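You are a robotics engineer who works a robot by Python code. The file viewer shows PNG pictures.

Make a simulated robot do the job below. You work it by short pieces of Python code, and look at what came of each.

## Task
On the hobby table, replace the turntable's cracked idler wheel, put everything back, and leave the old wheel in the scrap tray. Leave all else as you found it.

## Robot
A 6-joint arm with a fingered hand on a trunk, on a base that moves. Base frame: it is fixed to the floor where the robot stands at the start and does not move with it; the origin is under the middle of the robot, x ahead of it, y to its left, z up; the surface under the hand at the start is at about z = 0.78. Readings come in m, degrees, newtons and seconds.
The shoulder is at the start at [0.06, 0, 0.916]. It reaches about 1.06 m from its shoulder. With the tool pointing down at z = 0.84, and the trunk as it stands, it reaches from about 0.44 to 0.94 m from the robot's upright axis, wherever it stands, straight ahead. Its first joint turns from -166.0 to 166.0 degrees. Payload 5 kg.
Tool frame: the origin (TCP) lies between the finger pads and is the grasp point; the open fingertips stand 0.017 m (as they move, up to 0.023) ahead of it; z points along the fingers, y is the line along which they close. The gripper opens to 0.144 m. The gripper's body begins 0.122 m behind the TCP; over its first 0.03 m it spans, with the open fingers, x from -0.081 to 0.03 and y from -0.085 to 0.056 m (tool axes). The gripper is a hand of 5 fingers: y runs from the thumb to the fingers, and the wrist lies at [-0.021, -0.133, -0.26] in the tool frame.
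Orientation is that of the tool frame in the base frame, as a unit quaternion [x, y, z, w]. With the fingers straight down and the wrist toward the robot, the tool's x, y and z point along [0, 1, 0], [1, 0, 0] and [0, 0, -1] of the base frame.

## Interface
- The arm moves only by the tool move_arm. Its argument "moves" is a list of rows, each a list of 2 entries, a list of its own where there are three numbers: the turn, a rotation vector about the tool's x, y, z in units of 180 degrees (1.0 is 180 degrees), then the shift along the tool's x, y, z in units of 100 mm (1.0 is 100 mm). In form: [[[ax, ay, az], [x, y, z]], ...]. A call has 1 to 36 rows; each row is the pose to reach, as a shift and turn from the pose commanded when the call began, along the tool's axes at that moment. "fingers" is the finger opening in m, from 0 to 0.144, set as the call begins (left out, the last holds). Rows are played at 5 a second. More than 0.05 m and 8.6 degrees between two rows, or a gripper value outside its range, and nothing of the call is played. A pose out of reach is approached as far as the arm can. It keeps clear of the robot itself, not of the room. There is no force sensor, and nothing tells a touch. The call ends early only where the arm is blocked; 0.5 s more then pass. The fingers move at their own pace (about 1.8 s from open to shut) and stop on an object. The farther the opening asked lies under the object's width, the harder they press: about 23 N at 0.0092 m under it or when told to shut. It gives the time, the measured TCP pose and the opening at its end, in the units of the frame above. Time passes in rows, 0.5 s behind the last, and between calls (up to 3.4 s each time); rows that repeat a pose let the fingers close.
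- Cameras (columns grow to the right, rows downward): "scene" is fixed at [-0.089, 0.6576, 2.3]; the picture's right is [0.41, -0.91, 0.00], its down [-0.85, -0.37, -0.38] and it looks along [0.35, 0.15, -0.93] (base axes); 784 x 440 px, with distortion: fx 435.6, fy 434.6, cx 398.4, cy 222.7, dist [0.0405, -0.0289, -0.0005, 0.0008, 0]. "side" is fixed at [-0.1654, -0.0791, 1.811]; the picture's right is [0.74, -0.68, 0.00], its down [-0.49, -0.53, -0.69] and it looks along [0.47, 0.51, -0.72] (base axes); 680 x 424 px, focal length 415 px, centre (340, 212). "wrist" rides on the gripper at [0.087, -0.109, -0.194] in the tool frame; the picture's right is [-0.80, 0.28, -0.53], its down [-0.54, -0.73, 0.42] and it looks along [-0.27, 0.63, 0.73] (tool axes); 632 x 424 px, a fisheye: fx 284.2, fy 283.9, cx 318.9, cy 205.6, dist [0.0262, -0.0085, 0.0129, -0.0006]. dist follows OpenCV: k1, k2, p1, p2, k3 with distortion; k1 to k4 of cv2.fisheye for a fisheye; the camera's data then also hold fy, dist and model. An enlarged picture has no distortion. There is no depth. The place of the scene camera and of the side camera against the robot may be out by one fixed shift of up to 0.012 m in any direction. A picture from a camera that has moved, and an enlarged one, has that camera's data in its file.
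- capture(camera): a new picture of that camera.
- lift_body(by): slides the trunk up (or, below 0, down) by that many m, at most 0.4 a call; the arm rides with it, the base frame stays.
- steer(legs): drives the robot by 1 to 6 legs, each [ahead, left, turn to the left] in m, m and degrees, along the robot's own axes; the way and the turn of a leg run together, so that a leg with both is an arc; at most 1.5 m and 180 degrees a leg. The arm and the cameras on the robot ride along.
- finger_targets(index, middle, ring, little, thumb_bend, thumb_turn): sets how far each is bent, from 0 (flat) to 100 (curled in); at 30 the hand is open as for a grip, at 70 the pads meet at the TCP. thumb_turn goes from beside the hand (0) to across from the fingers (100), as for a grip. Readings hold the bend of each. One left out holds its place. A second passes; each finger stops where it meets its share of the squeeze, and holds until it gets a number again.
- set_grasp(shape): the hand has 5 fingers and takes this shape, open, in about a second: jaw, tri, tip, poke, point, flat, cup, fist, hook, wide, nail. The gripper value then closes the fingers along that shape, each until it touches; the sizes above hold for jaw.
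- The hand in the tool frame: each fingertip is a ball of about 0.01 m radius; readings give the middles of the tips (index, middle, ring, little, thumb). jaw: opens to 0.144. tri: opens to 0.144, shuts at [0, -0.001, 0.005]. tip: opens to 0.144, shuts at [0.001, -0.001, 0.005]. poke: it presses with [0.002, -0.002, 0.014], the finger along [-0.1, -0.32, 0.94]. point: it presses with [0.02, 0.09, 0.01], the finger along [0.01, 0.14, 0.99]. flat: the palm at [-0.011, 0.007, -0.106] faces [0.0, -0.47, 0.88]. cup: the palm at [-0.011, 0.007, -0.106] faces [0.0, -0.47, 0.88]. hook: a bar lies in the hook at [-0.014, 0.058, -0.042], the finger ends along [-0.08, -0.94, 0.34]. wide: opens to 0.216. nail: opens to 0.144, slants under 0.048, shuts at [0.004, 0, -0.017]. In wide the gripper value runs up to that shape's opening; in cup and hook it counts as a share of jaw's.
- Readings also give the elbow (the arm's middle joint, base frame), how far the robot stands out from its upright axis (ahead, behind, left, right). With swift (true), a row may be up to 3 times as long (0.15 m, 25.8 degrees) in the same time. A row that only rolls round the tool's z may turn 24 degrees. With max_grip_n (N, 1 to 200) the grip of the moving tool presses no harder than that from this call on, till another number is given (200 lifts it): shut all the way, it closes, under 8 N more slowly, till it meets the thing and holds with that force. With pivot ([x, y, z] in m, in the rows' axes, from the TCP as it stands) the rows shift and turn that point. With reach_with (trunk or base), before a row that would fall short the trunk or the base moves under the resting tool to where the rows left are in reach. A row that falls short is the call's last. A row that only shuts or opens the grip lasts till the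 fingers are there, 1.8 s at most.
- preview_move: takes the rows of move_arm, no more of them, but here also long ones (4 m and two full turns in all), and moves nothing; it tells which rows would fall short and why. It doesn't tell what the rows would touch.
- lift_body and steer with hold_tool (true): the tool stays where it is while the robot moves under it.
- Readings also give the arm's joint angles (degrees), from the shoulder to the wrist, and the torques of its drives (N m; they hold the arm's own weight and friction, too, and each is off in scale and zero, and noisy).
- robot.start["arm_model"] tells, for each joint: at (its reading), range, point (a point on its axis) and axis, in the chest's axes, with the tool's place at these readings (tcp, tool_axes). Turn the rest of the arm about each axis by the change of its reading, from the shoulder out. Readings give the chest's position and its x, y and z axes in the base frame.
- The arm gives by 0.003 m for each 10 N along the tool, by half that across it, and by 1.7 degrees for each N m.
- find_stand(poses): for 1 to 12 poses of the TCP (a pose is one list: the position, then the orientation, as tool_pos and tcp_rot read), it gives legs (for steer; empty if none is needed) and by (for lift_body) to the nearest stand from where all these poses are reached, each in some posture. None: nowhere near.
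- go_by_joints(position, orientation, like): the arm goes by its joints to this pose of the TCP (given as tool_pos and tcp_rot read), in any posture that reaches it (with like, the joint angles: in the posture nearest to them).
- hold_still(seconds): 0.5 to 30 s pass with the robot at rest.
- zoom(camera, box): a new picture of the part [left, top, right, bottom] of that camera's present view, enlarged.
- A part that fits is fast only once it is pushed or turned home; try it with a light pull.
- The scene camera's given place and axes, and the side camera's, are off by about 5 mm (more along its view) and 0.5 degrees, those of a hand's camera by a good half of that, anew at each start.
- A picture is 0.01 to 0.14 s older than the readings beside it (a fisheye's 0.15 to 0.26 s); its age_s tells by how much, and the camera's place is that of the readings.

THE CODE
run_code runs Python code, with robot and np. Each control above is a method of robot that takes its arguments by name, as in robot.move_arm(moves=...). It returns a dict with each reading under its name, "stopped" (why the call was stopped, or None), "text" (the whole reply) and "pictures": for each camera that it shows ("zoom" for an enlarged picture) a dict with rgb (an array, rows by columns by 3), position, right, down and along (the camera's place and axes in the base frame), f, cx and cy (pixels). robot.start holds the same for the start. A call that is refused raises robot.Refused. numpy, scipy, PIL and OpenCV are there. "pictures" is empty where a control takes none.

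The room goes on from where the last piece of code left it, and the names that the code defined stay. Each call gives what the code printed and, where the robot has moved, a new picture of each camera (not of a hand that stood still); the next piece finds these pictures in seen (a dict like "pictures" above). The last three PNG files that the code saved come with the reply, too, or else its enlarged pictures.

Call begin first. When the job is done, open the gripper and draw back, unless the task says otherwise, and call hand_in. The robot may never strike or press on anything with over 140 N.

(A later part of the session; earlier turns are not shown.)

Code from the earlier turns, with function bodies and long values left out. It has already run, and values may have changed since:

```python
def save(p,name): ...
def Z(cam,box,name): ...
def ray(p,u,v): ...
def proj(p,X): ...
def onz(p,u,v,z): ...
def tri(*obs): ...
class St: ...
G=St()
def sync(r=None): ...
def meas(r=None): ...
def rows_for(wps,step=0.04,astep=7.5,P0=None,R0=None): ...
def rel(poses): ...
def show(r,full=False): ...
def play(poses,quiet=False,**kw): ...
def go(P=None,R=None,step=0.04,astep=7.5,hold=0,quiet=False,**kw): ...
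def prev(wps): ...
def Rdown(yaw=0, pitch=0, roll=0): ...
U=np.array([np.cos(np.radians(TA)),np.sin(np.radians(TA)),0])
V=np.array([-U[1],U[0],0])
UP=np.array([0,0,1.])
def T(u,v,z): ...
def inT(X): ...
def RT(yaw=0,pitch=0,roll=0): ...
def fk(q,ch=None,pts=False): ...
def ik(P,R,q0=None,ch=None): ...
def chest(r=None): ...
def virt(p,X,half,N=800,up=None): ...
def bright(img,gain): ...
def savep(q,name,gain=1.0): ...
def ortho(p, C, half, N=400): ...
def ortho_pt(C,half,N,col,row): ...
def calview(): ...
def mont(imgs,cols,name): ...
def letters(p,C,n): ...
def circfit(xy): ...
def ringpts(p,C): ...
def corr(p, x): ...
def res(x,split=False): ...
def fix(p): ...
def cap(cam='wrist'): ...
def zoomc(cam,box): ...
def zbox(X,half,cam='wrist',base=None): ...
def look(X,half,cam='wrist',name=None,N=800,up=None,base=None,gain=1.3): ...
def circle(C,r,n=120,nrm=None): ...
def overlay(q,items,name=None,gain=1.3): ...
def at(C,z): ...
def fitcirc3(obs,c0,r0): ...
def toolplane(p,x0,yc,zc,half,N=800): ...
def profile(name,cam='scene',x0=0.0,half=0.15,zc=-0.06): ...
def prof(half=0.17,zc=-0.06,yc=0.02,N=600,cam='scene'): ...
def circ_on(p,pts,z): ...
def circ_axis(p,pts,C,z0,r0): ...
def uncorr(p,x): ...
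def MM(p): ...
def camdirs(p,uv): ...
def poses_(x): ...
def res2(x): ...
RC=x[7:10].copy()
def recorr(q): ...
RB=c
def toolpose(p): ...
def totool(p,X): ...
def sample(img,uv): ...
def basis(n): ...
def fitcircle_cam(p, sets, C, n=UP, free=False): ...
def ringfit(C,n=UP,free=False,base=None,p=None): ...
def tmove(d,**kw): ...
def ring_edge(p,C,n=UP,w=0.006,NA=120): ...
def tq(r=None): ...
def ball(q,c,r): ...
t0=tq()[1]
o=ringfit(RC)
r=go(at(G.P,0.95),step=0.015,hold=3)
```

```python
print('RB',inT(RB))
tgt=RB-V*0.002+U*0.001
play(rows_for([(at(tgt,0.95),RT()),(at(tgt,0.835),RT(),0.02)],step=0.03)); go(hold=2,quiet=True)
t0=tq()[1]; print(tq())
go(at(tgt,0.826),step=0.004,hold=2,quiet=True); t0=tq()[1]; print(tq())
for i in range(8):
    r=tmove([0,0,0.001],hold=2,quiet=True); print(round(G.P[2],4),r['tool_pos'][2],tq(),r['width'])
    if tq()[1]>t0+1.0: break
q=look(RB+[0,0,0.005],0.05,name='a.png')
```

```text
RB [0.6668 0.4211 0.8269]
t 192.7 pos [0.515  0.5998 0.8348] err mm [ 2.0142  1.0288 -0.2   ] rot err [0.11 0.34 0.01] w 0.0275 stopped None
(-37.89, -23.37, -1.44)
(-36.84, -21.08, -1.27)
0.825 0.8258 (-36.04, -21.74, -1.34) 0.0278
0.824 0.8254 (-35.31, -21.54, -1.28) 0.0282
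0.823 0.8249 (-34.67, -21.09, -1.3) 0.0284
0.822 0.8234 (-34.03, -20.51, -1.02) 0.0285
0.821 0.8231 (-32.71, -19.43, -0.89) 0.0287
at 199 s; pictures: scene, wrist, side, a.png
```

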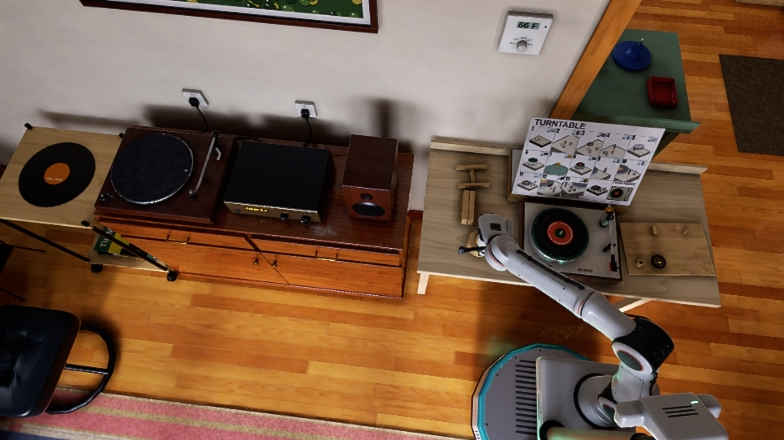

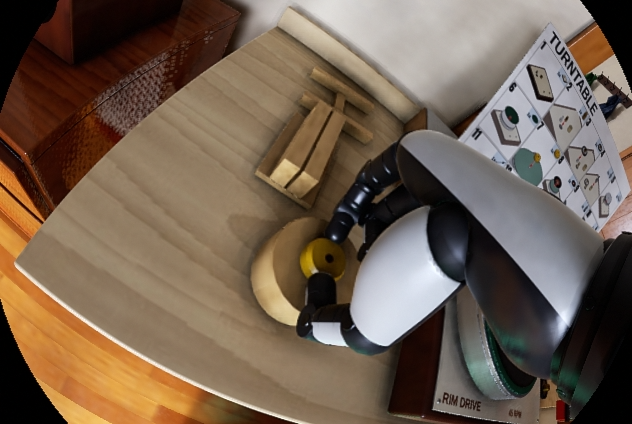

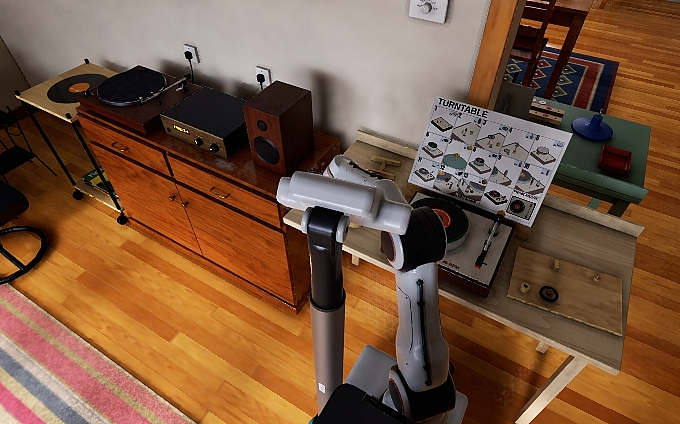

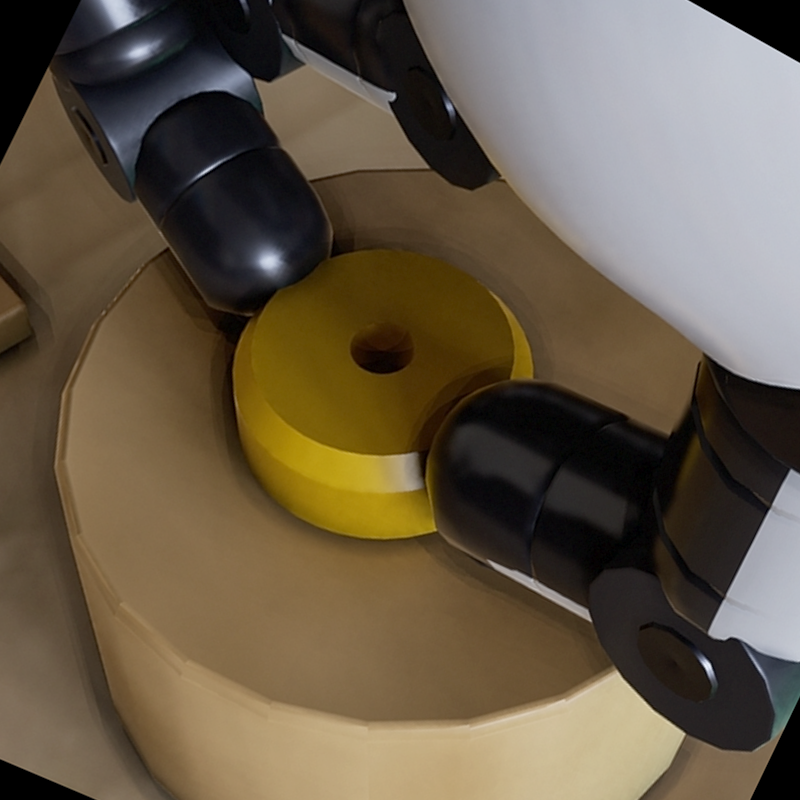

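```python
go(at(G.P,0.8225),hold=1,quiet=True)
go(hold=5,fingers=0.047,quiet=True)
AD_park_cmd=G.P.copy()
go(at(G.P,0.90),step=0.015,hold=2,quiet=True)
AP=look(RB+[0,0,0.007],0.04,name='a.png')
go(at(G.P,0.97),quiet=True)
r=robot.set_grasp(shape='tip'); G.last=r
go(at(RC,0.97),RT(),fingers=0.03,max_grip_n=200,hold=5)
show(G.last,True)
ch=chest()
for yaw in (0,-10,-20):
    q_=G.last['joint angles']
    for p_ in [at(RC,0.9),at(RC,1.0),T(0.72,-0.25,1.0),T(0.94,-0.25,1.0),T(0.94,-0.25,0.835)]:
        q_,e=ik(p_,RT(yaw),q_,ch); print(yaw,inT(p_),q_.round(0),round(e,2))
```

```text
t 208.5 pos [0.6264 0.3621 0.9709] err mm [1.541  0.3066 0.9   ] rot err [0.11 0.34 0.11] w 0.0302 stopped None
t 208.5 pos [0.6264 0.3621 0.9709] err mm [1.541  0.3066 0.9   ] rot err [0.11 0.34 0.11] w 0.0302 stopped None
 joints [-19.9, -8.0, 0.0, 108.0, -30.8, 52.3, 14.4] tq [0.89, -25.7, -0.5, -25.26, -0.76, -2.45, 0.12]
 bend [62.0, 93.0, 95.0, 96.0, 62.0, 100.0] tips [[0.0015, 0.0237, 0.0053], [-0.0129, -0.0053, -0.0665], [-0.0347, -0.0099, -0.0784], [-0.0515, -0.0124, -0.0873], [0.0001, -0.0268, 0.0042]]
0 [0.7042 0.1596 0.9   ] [-20.  -6.   0. 116. -32.  41.  24.] 0.0
0 [0.7042 0.1596 1.    ] [-20.  -9.   0. 105. -32.  57.  12.] 0.0
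0 [ 0.72 -0.25  1.  ] [ 35.   4.   0.  92.   8.  64. -62.] 0.0
0 [ 0.94 -0.25  1.  ] [ 24.  45.   0.  32.  -7.  81. -48.] 0.0
0 [ 0.94  -0.25   0.835] [ 24.  41.   0.  62.   8.  51. -48.] 0.0
-10 [0.7042 0.1596 0.9   ] [-23.  -5.   0. 115. -44.  47.  40.] 0.0
-10 [0.7042 0.1596 1.    ] [-23.  -8.   0. 104. -42.  62.  26.] 0.0
-10 [ 0.72 -0.25  1.  ] [ 33.   1.   0.  94.   3.  58. -46.] 0.0
-10 [ 0.94 -0.25  1.  ] [ 22.  40.   0.  39. -12.  74. -34.] 0.0
-10 [ 0.94  -0.25   0.835] [ 22.  39.   0.  65.   0.  46. -31.] 0.0
-20 [0.7042 0.1596 0.9   ] [-26.  -3.   0. 113. -52.  55.  52.] 0.0
-20 [0.7042 0.1596 1.    ] [-26.  -6.   0. 102. -50.  69.  38.] 0.0
-20 [ 0.72 -0.25  1.  ] [ 30.  -0.   0.  96.  -6.  55. -28.] 0.0
-20 [ 0.94 -0.25  1.  ] [ 20.  38.   0.  42. -19.  72. -20.] 0.0
-20 [ 0.94  -0.25   0.835] [ 20.  37.   0.  67. -10.  43. -12.] 0.0
at 209 s; pictures: scene, wrist, side, a.png
```

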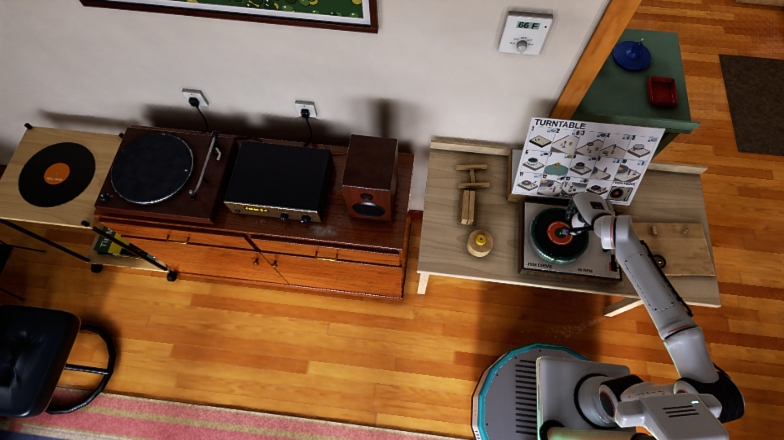

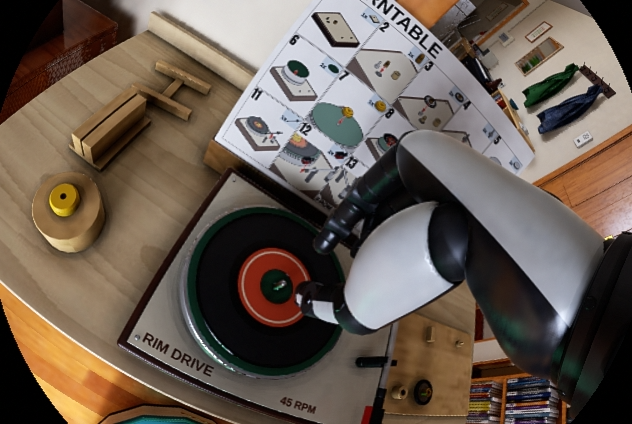

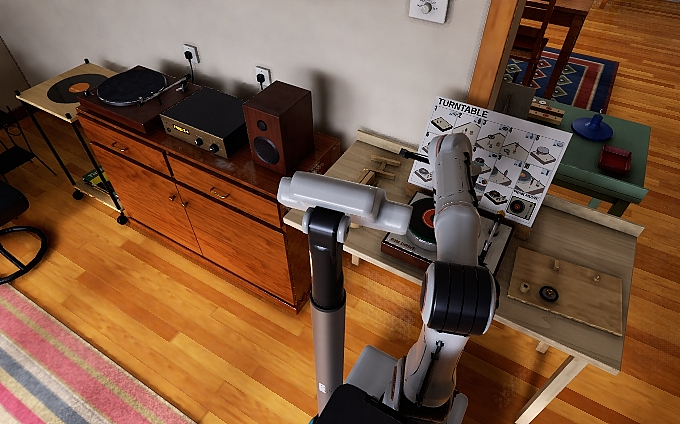

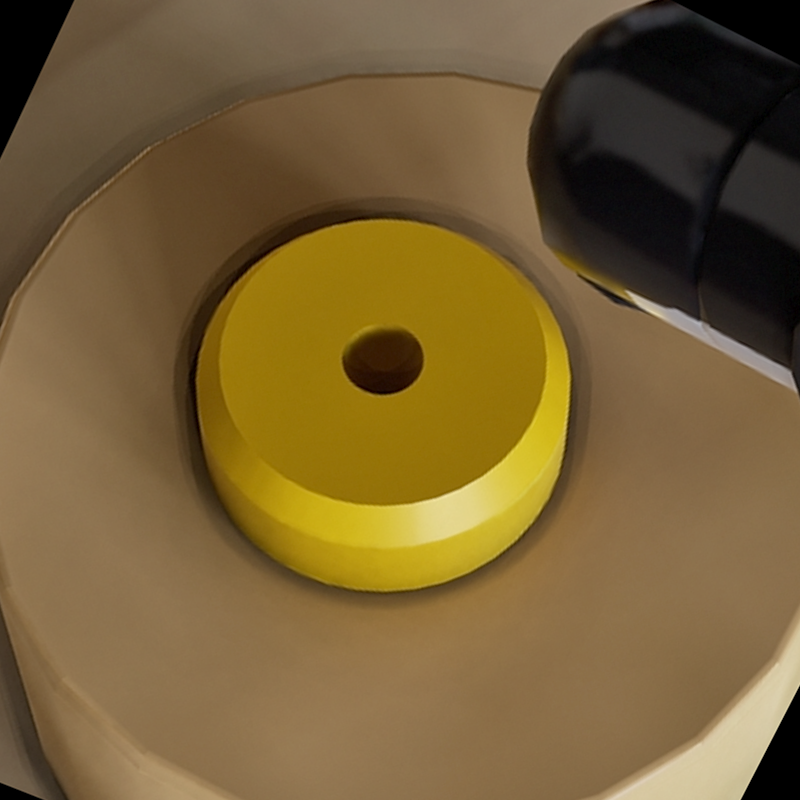

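```python
go(at(RC,0.925)-U*0.001,RT(),fingers=0.02,hold=4,quiet=True)
o=ringfit(RC); print(o['tool']*1000,tq())
tmove([o['tool'][0]-0.0007,o['tool'][1]+0.0008,o['tool'][2]-0.019],step=0.008,hold=3,quiet=True)
o=ringfit(RC); print(o['tool']*1000,tq(),G.P)
tmove([o['tool'][0]-0.0007,o['tool'][1]+0.0008,o['tool'][2]-0.0165],hold=3,quiet=True)
o=ringfit(RC); print(o['tool']*1000,tq(),G.P,G.last['fingertips'])
q=look(RC+[0,0,0.01],0.035); P,R=toolpose(q['raw']); tips=P+R.apply(G.last['fingertips'])
overlay(q,[ball(q,tips[0],0.01),ball(q,tips[4],0.011),np.linspace(tips[0],tips[4],30),np.linspace(o['c'],o['c']+[0,0,0.019],20)],'a.png',1.7)
```

```text
[-0.8073 -0.8286 42.3773] (-26.09, -25.13, -2.52)
[ 1.08   -0.925  18.7055] (-25.77, -24.44, -2.47) [0.6243 0.36   0.9016]
[ 1.3324 -0.9232 16.3098] (-25.03, -23.16, -2.29) [0.6241 0.3604 0.8994] [[0.0016, 0.0203, 0.006], [-0.0129, -0.0053, -0.0665], [-0.0353, -0.0097, -0.0784], [-0.0527, -0.0115, -0.0881], [0.0002, -0.0208, 0.0035]]
at 212 s; pictures: scene, wrist, side, a.png
```

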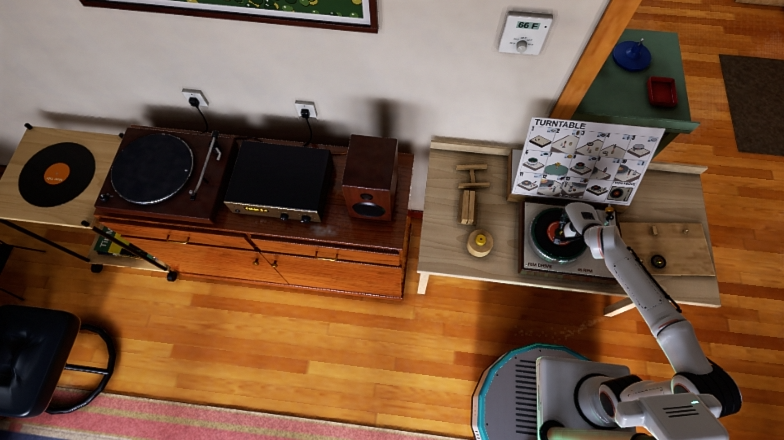

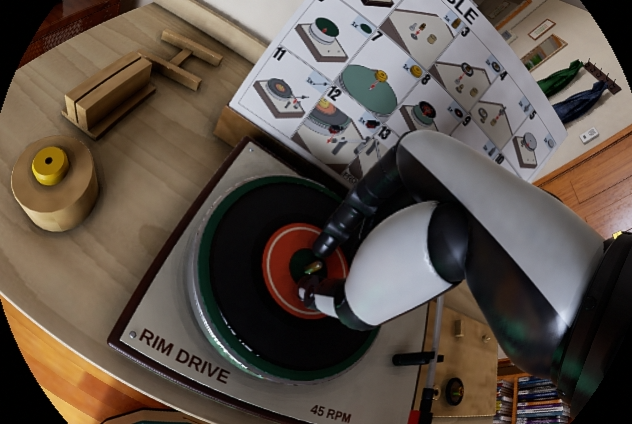

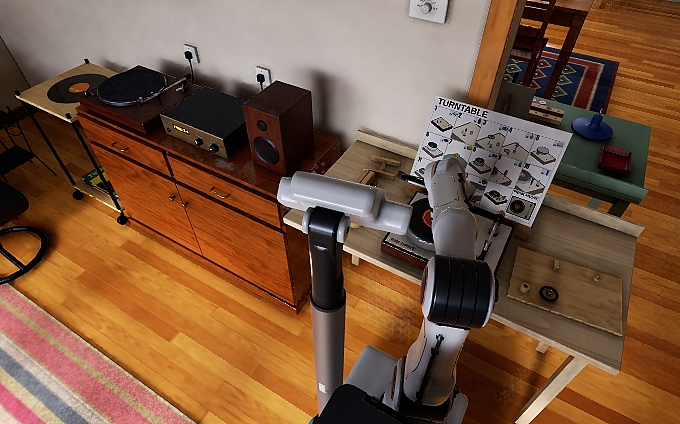

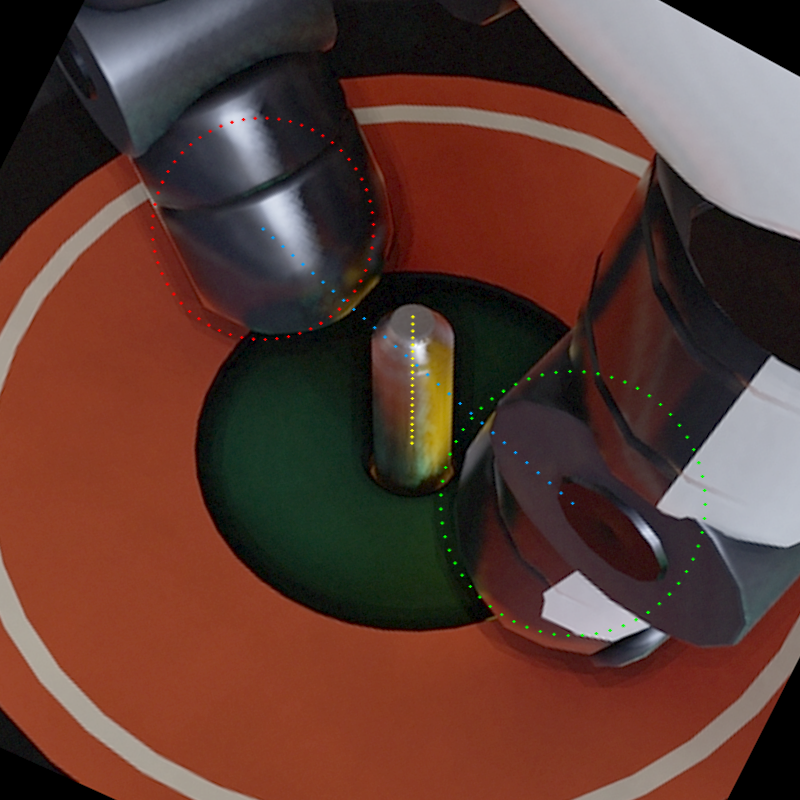

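```python
tmove([0,0,-0.002],hold=1,quiet=True)
tmove([0.0012,0.0004,0],hold=2,quiet=True,fingers=0.012)
tmove([0,0,0.0016],hold=3,quiet=True)
o=ringfit(RC); print(o['tool']*1000,tq(),G.P,G.last['fingertips'])
q=look(RC+[0,0,0.01],0.03,name='a.png',gain=1.8)
r=go(hold=8,fingers=0.0,max_grip_n=200); show(r,True)
o=ringfit(RC,free=True); print(o['tool']*1000,np.degrees(inT(o['n'])[:2]),tq())
q=look(RC+[0,0,0.01],0.03,name='b.png',gain=1.8)
```

```text
[-0.2633 -1.7493 15.7009] (-26.17, -24.27, -2.34) [0.6241 0.3616 0.8998] [[0.0012, 0.0144, 0.0059], [-0.013, -0.0055, -0.0688], [-0.0342, -0.0097, -0.0786], [-0.0512, -0.0118, -0.0878], [-0.0002, -0.0171, 0.0037]]
t 217.4 pos [0.6233 0.3636 0.8984] err mm [-0.8179  1.9613 -1.4172] rot err [ 0.25  0.53 -0.05] w 0.0 stopped None
t 217.4 pos [0.6233 0.3636 0.8984] err mm [-0.8179  1.9613 -1.4172] rot err [ 0.25  0.53 -0.05] w 0.0 stopped None
 joints [-20.1, -5.9, 0.0, 116.0, -31.4, 41.1, 22.8] tq [7.32, -25.93, -0.69, -26.98, -2.58, -3.31, 0.03]
 bend [73.0, 98.0, 99.0, 100.0, 70.0, 100.0] tips [[0.0054, -0.0026, 0.0008], [-0.0126, -0.0054, -0.0782], [-0.0359, -0.0094, -0.0882], [-0.0503, -0.0101, -0.0954], [-0.0056, -0.0101, 0.0027]]
[-3.2439 -1.6058 14.8814] [ 1.1304 -3.2345] (-25.93, -26.98, -3.31)
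at 217 s; pictures: scene, wrist, side, a.png, b.png
```

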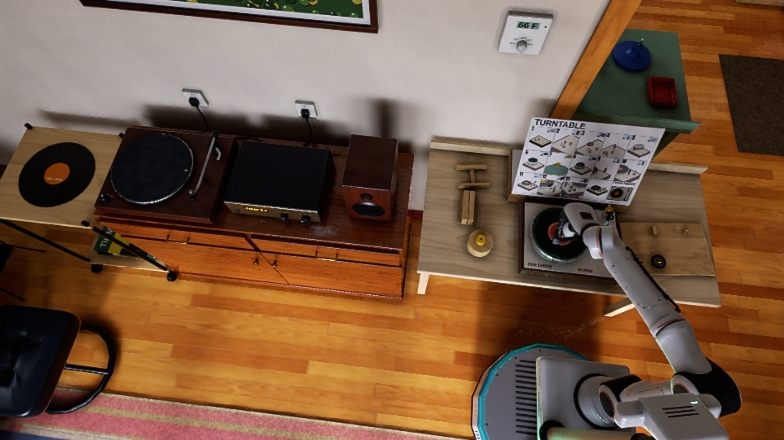

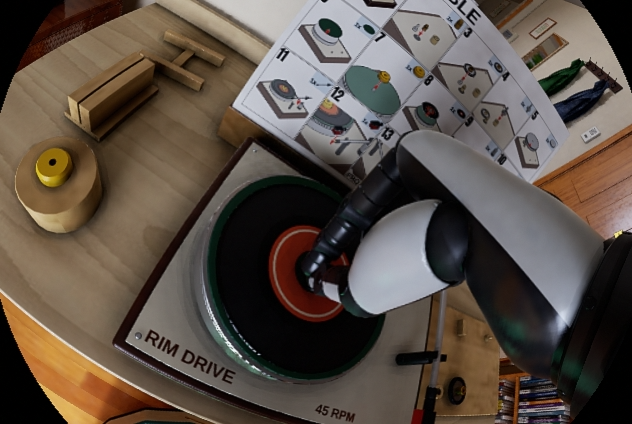

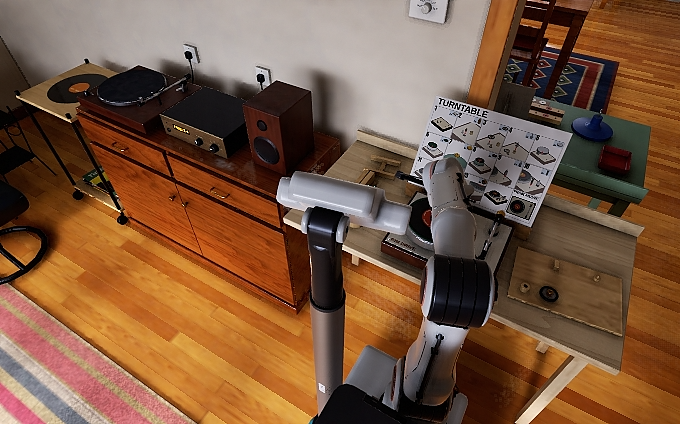

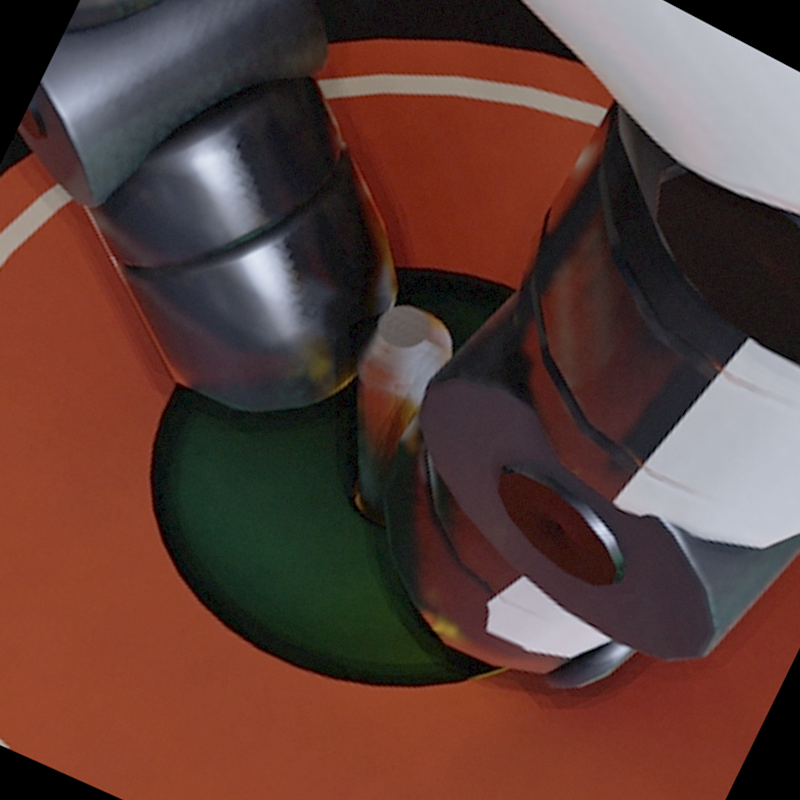

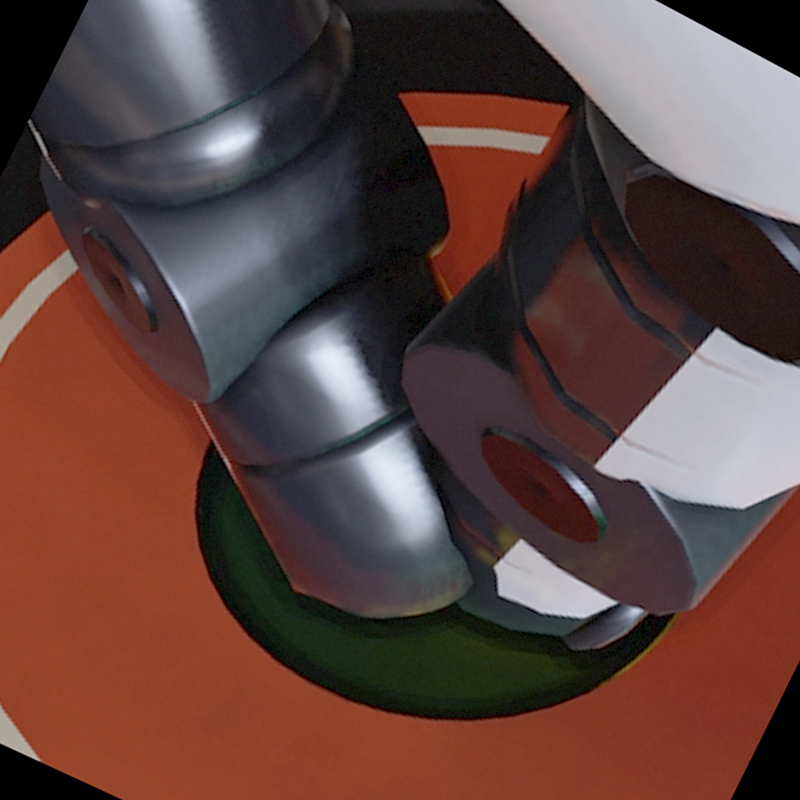

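```python
r=go(hold=6,fingers=0.02); show(r,True)
tmove([0,0,-0.03],step=0.01,hold=3,quiet=True)
o=ringfit(RC,free=True); print(inT(o['c']),o['tool']*1000,np.degrees(inT(o['n'])[:2]),tq())
q=look(RC+[0,0,0.005],0.045,name='a.png',gain=1.6)
```

```text
t 219.5 pos [0.6263 0.3633 0.8997] err mm [ 2.1821  1.6613 -0.1172] rot err [0.04 0.25 0.01] w 0.0206 stopped None
t 219.5 pos [0.6263 0.3633 0.8997] err mm [ 2.1821  1.6613 -0.1172] rot err [0.04 0.25 0.01] w 0.0206 stopped None
 joints [-19.9, -5.9, 0.0, 115.9, -31.5, 40.9, 22.7] tq [0.78, -24.89, -0.53, -23.0, -0.51, -2.16, 0.17]
 bend [63.0, 93.0, 95.0, 96.0, 64.0, 100.0] tips [[0.0011, 0.0202, 0.006], [-0.0121, -0.0043, -0.0681], [-0.0345, -0.0096, -0.0782], [-0.0521, -0.012, -0.0877], [0.0005, -0.0215, 0.0034]]
[0.697  0.1628 0.8832] [ 3.8993 -8.5588 46.6998] [0.0461 0.0477] (-25.16, -25.26, -2.51)
at 221 s; pictures: scene, wrist, side, a.png
```

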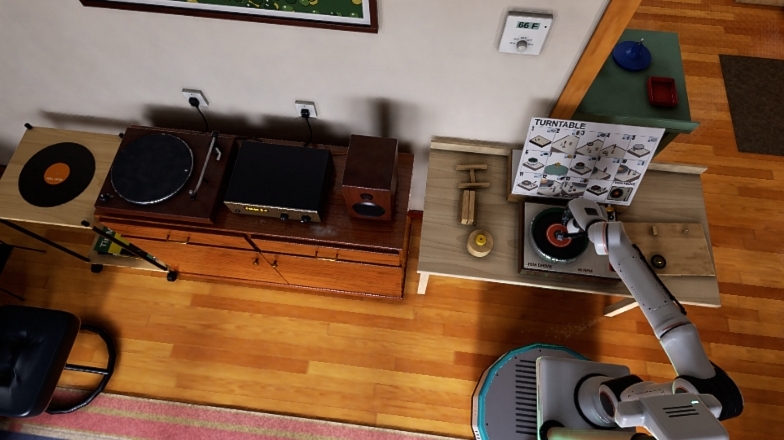

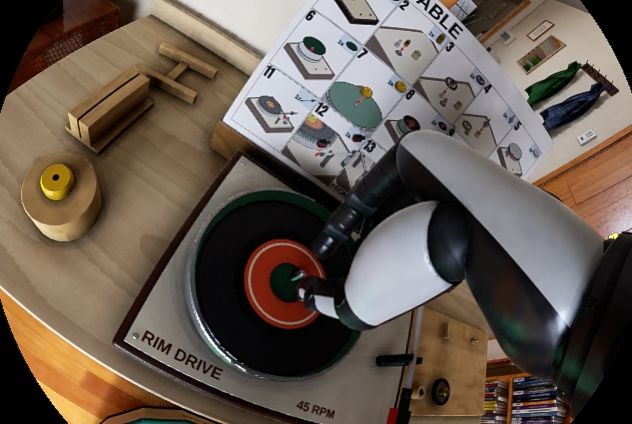

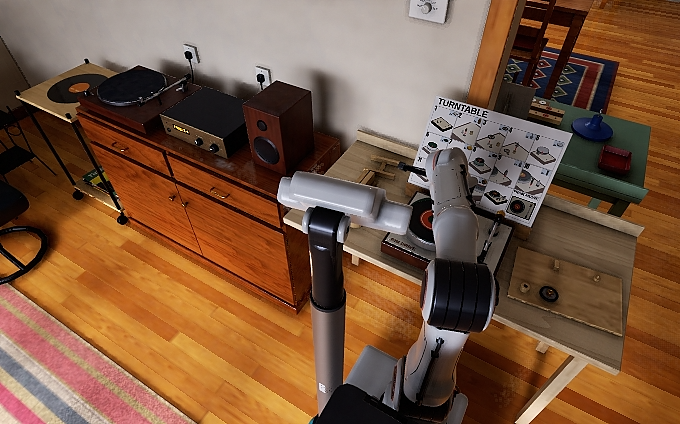

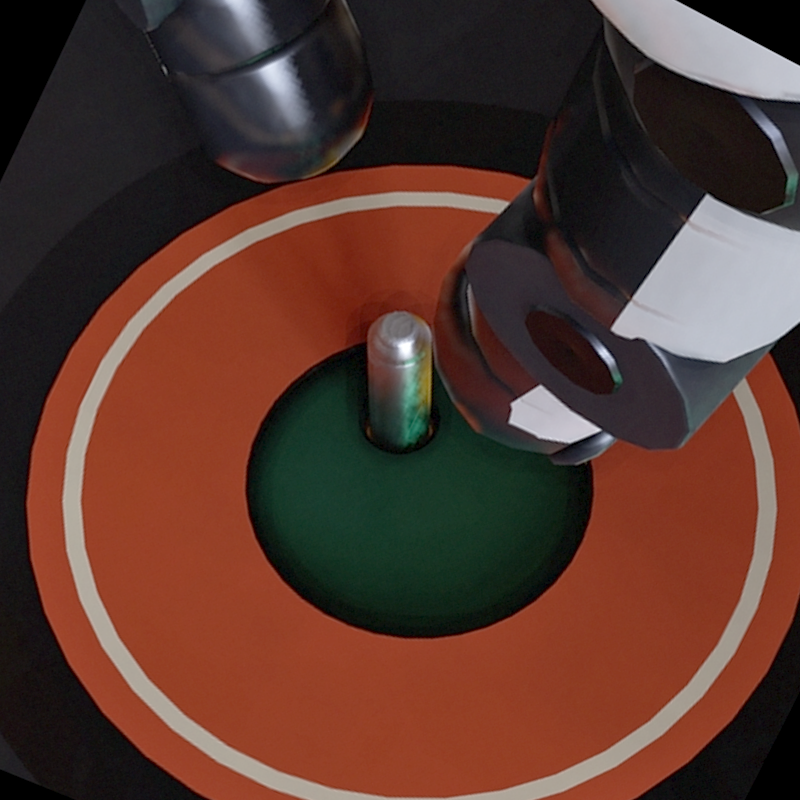

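```python
AX=RC.copy()   # spindle axis at record-top height
go(at(G.P,0.96),quiet=True)
r=robot.set_grasp(shape='tri'); G.last=r
o=ringfit(T(0.697,0.1628,0.8832)); REC=o['c']; print(inT(REC))
go(at(REC,0.915),RT(),fingers=0.09,hold=4,quiet=True); print(G.last['fingertips'])
go(at(G.P,0.903),step=0.006,hold=2,quiet=True)
t0=tq()[1]
for i in range(8):
    r=tmove([0,0,0.001],hold=2,quiet=True)
    print(round(G.P[2],4),tq())
    if tq()[1]>t0+1.3: break
o=ringfit(REC); print(inT(o['c']),o['tool']*1000)
d=at(AX-o['c'],0); print('drag',inT(d)*1000)
go(G.P+d*0.5,step=0.001,hold=2,quiet=True)
o2=ringfit(REC+d*0.5); print(inT(o2['c']),o2['tool']*1000,o2['k'],tq())
q=look(AX+[0,0,0.005],0.07,name='a.png',gain=1.6)
```

```text
[0.6967 0.1631 0.8843]
[[0.0122, 0.0548, 0.0062], [-0.0128, 0.0552, 0.0066], [-0.0356, -0.0097, -0.0793], [-0.0522, -0.011, -0.0883], [0.0002, -0.0559, 0.0049]]
0.902 (-25.79, -24.9, -2.44)
0.901 (-25.86, -24.55, -2.45)
0.9 (-25.92, -24.19, -2.5)
0.899 (-25.03, -22.96, -2.32)
[0.6962 0.1628 0.8835] [-0.2314 -2.3973 16.4737]
drag [ 7.9465 -3.1845  0.    ]
[0.6952 0.1628 0.8828] [ 1.0394 -6.0813 16.299 ] 92 (-25.37, -23.82, -2.36)
at 229 s; pictures: scene, wrist, side, a.png
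```

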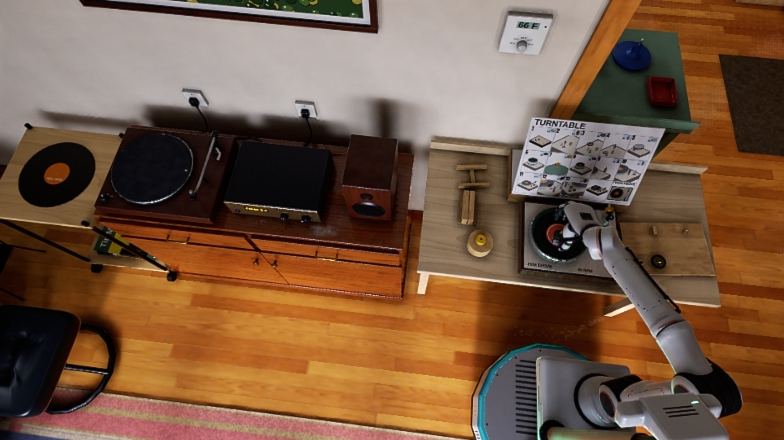

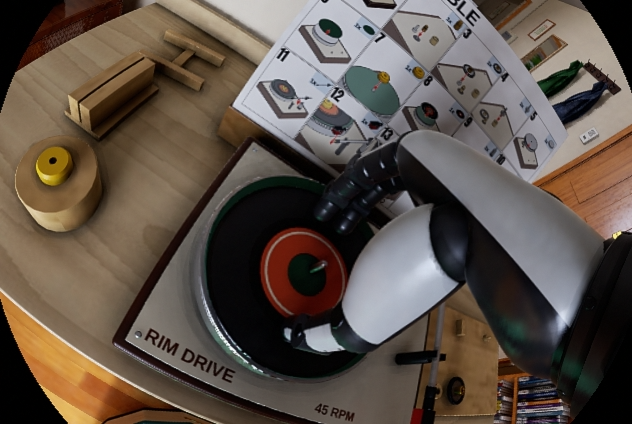

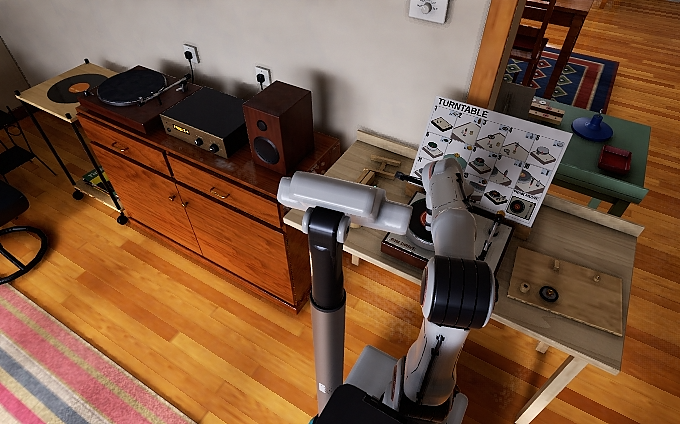

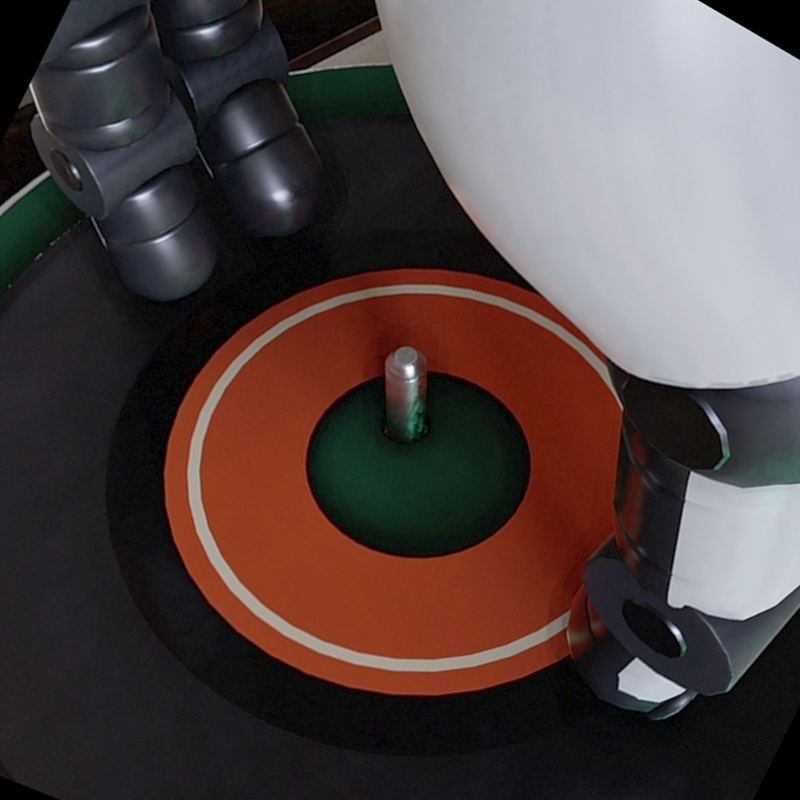

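```python
def touch_down(maxmm=8,thr=1.2,stepmm=1.0,verbose=True,j=1):
    t0=np.array(tq())
    for i in range(int(maxmm/stepmm)):
        r=go(G.P-UP*stepmm/1000,hold=2,quiet=True)
        if verbose: print(' ',round(G.P[2],4),r['tool_pos'][2],np.round(np.array(tq())-t0,2))
        if tq()[j]>t0[j]+thr: return True
    return False
go(at(G.P,0.93),step=0.01,quiet=True)
r=go(at(REC,0.93)-U*0.045,RT(),fingers=0.13,hold=3,quiet=True); print(r['fingertips'])
go(at(G.P,0.902),step=0.007,hold=2,quiet=True)
touch_down()
o=ringfit(REC); print(inT(o['c']),o['tool']*1000)
d=at(AX-REC,0)
go(G.P+d*0.5,step=0.001,hold=2,quiet=True)
o2=ringfit(REC+d*0.25); print(inT(o2['c']),o2['tool']*1000,o2['k'],tq())
q=look(AX+[0,0,0.005],0.07,name='a.png',gain=1.6)
```

```text
[[0.0124, 0.0746, 0.0063], [-0.0134, 0.0759, 0.0064], [-0.0356, -0.0097, -0.0793], [-0.0522, -0.011, -0.0883], [0.0, -0.0763, 0.0051]]
  0.901 0.9001 [-0.03  0.36 -0.23]
  0.9 0.9007 [ 1.2  -0.28 -0.03]
  0.899 0.8988 [1.03 1.5  0.1 ]
[0.695  0.1621 0.8821] [ 0.0045 42.7493 16.2966]
[0.6961 0.1641 0.8835] [ 1.1863 39.0136 15.935 ] 105 (-20.43, -24.29, -2.19)
at 237 s; pictures: scene, wrist, side, a.png
```

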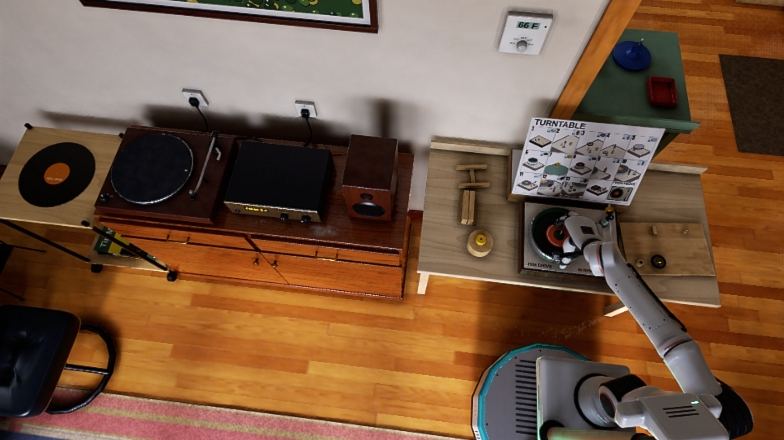

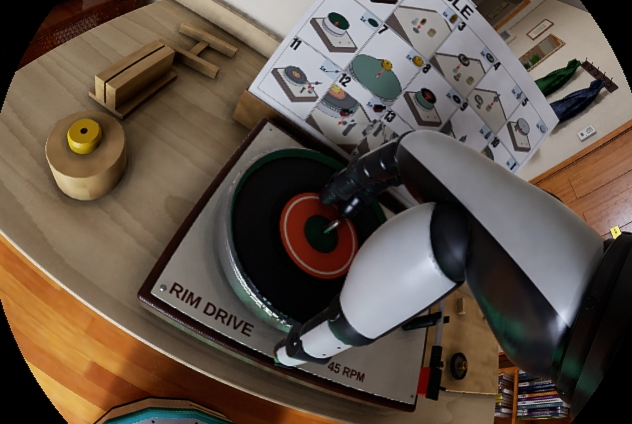

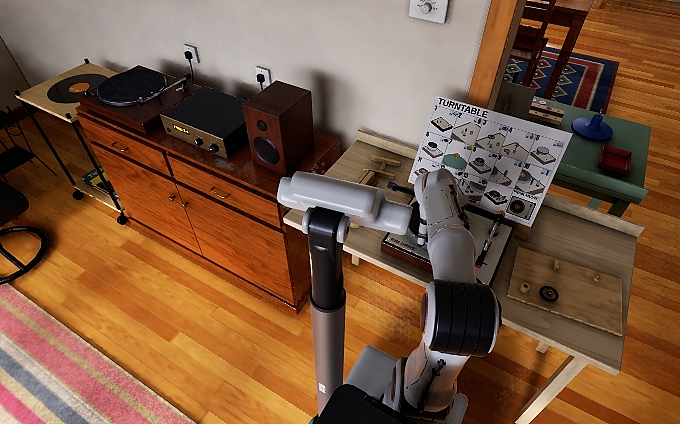

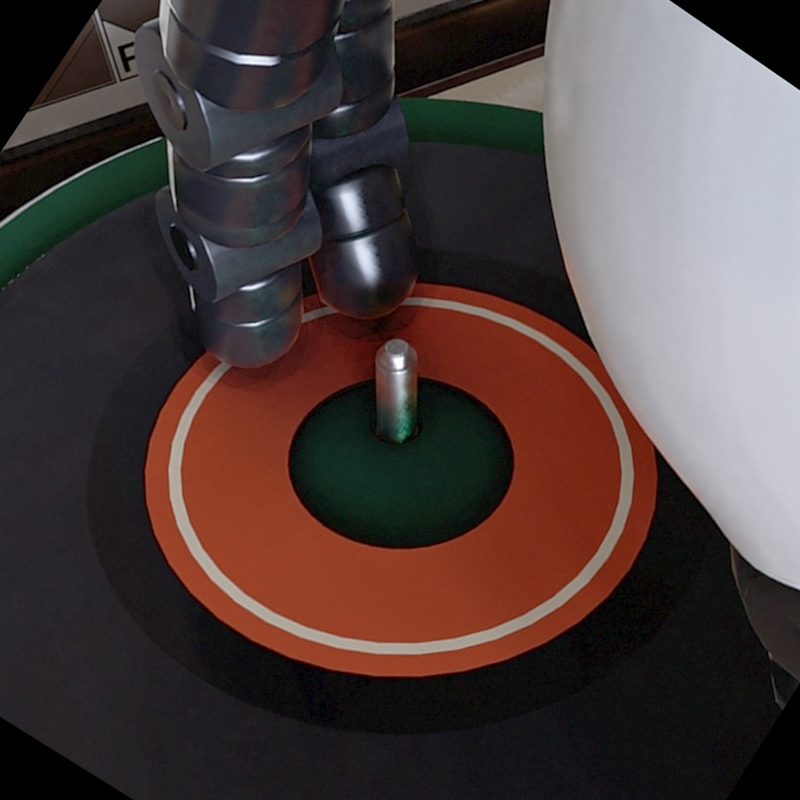

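```python
go(at(G.P,0.95),step=0.012,quiet=True)
r=robot.set_grasp(shape='tip'); G.last=r
go(at(AX,0.935)-U*0.001,RT(),fingers=0.014,hold=8,quiet=True)
o=ringfit(REC); REC=o['c']; print(inT(o['c']),o['tool']*1000)
q=look(AX+[0,0,0.008],0.025,name='a.png',gain=1.6); PQ=q; PO=o
print(G.last['fingertips'])
```

```text
[0.6954 0.1624 0.8835] [ 4.2251 -8.7636 51.1979]
[[0.0012, 0.0163, 0.0055], [-0.012, -0.0054, -0.0662], [-0.0356, -0.0097, -0.0793], [-0.0514, -0.0114, -0.0879], [0.0001, -0.0183, 0.0051]]
at 241 s; pictures: scene, wrist, side, a.png
```

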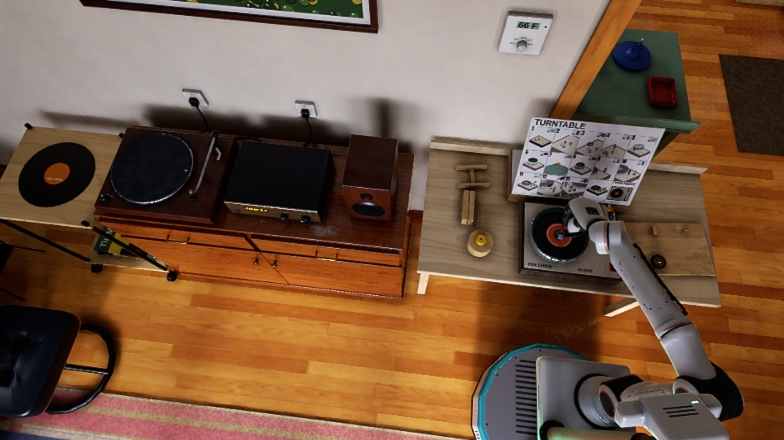

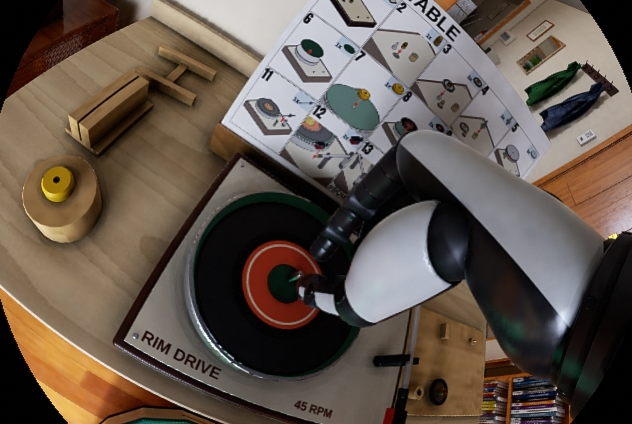

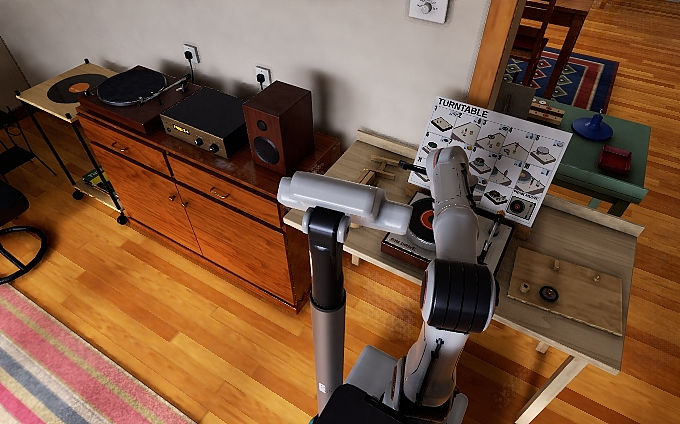

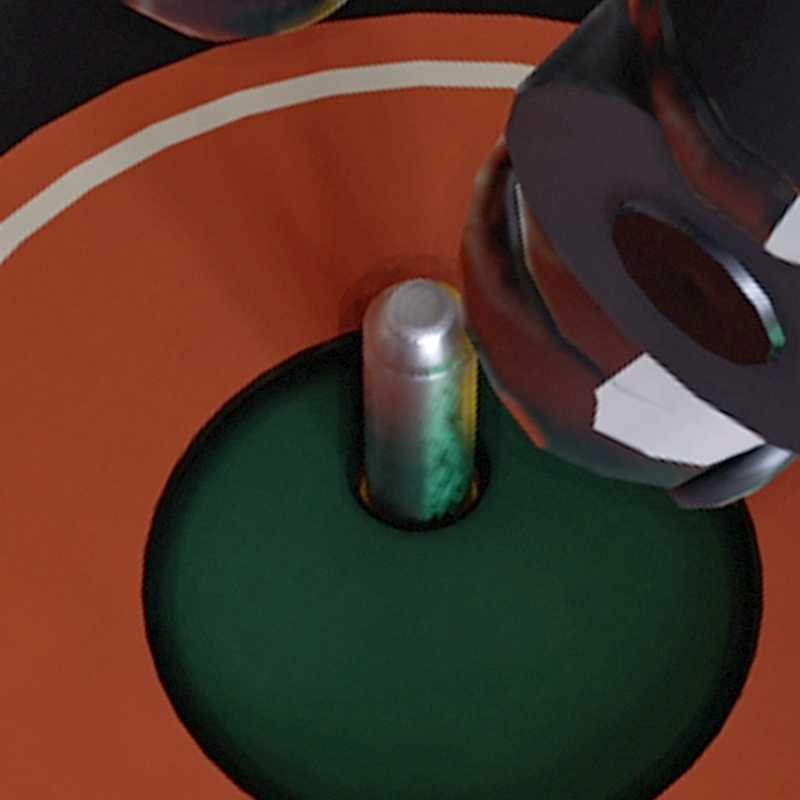

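```python
hb=onz(PQ,419,469,PO['c'][2]-0.002); OFF=at(hb-PO['c'],0); print('pin-ring',inT(OFF)*1000)
for h in (0.016,0.017,0.018,0.019): print(h,inT(onz(PQ,421,304,PO['c'][2]+h)-hb)*1000)
def pin_tool(free=False):
    global REC
    o=ringfit(REC,free=free); REC=o['c']; o['pin']=totool(o['p'],o['c']+OFF); return o
PT=np.array([-0.0002,-0.0015])
o=pin_tool()
tmove([*(o['pin'][:2]-PT),o['pin'][2]-0.021],step=0.008,hold=3,quiet=True)
o=pin_tool(); print(o['pin']*1000,tq())
tmove([*(o['pin'][:2]-PT),o['pin'][2]-0.0168],hold=3,quiet=True)
o=pin_tool(); print(o['pin']*1000,tq(),G.P)
def tips2(r=None):
    r=r or G.last; t=np.array(r['fingertips'])*1000; return t[0],t[4]
r=go(hold=8,fingers=0.0,max_grip_n=7,quiet=True); print(r['width'],tips2(),r['joint torques'])
o=pin_tool(True); print(o['pin']*1000,np.degrees(inT(o['n'])[:2]))
q=look(AX+[0,0,0.01],0.03,name='a.png',gain=1.8)
```

```text
pin-ring [ 8.4684 -4.2124  0.    ]
0.016 [ 0.9288 -0.8189 18.    ]
0.017 [ 0.4416 -0.4202 19.    ]
0.018 [-0.0456 -0.0215 20.    ]
0.019 [-0.5328  0.3772 21.    ]
[-0.0551 -2.3039 21.2838] (-26.48, -24.44, -2.56)
[-0.9332 -1.163  17.0382] (-26.46, -24.9, -2.38) [0.6241 0.3619 0.9005]
0.0025 (array([ 1.6, 11.4,  6.3]), array([  0. , -12.4,   4. ])) [1.65, -27.21, -0.61, -25.53, -0.83, -2.65, 0.21]
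[-1.0378 -1.0781 16.8515] [ 0.1157 -0.0284]
at 247 s; pictures: scene, wrist, side, a.png
```

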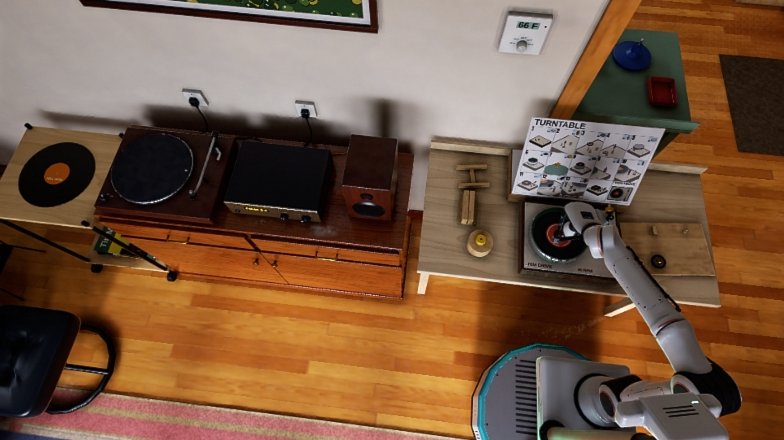

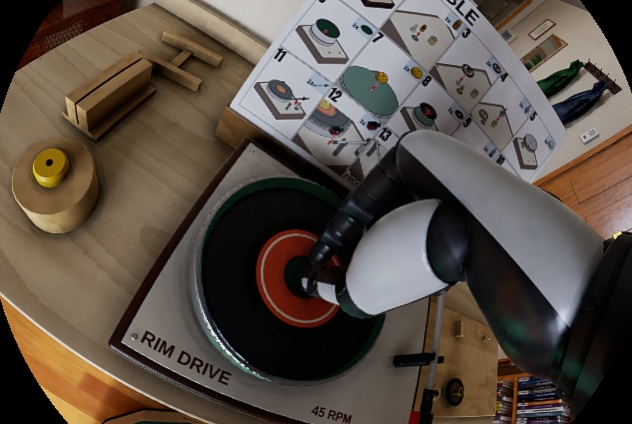

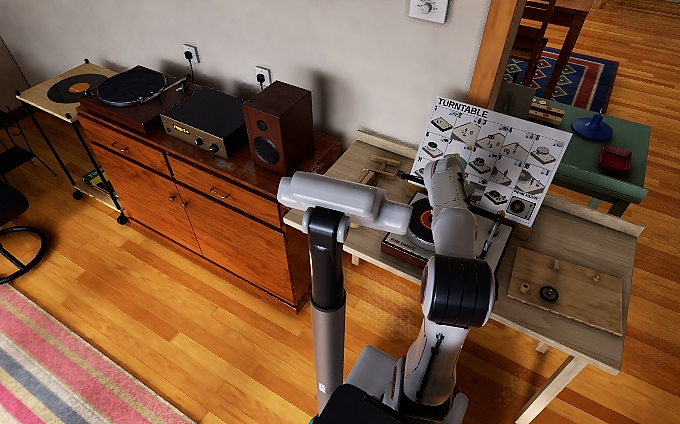

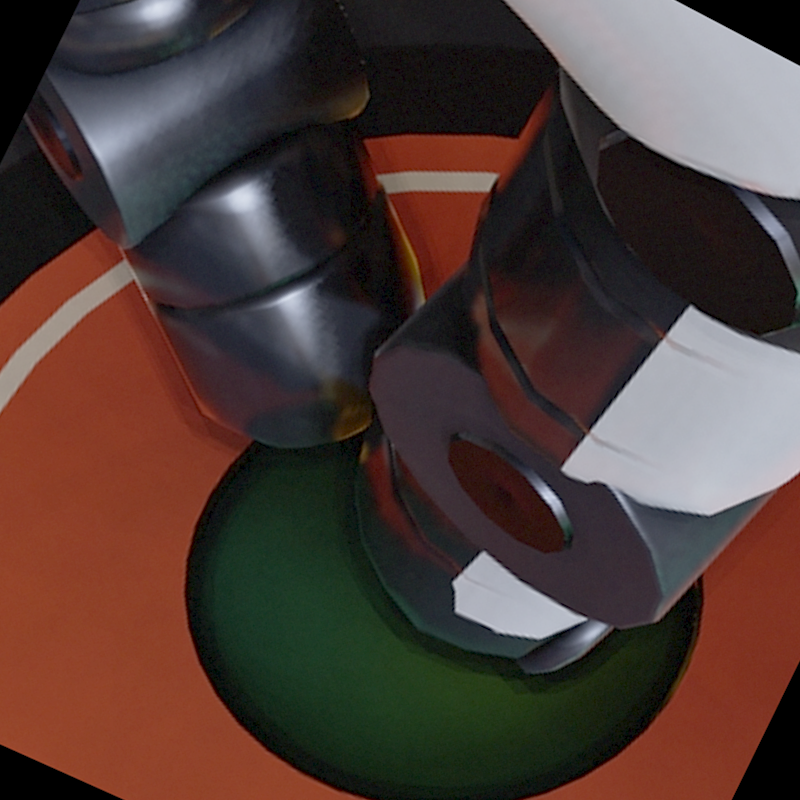

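```python
def status(tag='',free=True):
    r=G.last; o=pin_tool(free)
    print(tag,'cmd z',round(G.P[2],4),'ring world',inT(o['c']),'pin tool',(o['pin']*1000).round(2),'tilt',np.degrees(inT(o['n'])[:2]).round(2),'k',o['k'],'w',r['width'],tips2(),r['joint torques'])
    return o
tmove([-0.0005,0,0],hold=1,quiet=True)
r=go(hold=5,fingers=0.0,max_grip_n=11,quiet=True); status('11N')
tmove([0,0,-0.004],step=0.001,hold=2,quiet=True); status('lift4')
q=look(AX+[0,0,0.01],0.03,name='a.png',gain=1.8)
```

```text
11N cmd z 0.9005 ring world [0.695  0.1646 0.8832] pin tool [-1.16 -1.06 16.68] tilt [ 0.13 -0.18] k 90 w 0.0032 (array([ 2. , 10.9,  4.7]), array([  0. , -12.4,   4. ])) [1.58, -27.6, -0.59, -26.05, -0.92, -2.68, 0.15]
lift4 cmd z 0.9045 ring world [0.6947 0.1627 0.8836] pin tool [-1.44 -1.13 17.35] tilt [-0.18 -1.3 ] k 90 w 0.0032 (array([ 2. , 10.9,  4.7]), array([  0. , -12.4,   4. ])) [0.89, -31.97, -0.49, -29.92, -0.78, -3.41, 0.26]
at 250 s; pictures: scene, wrist, side, a.png
```

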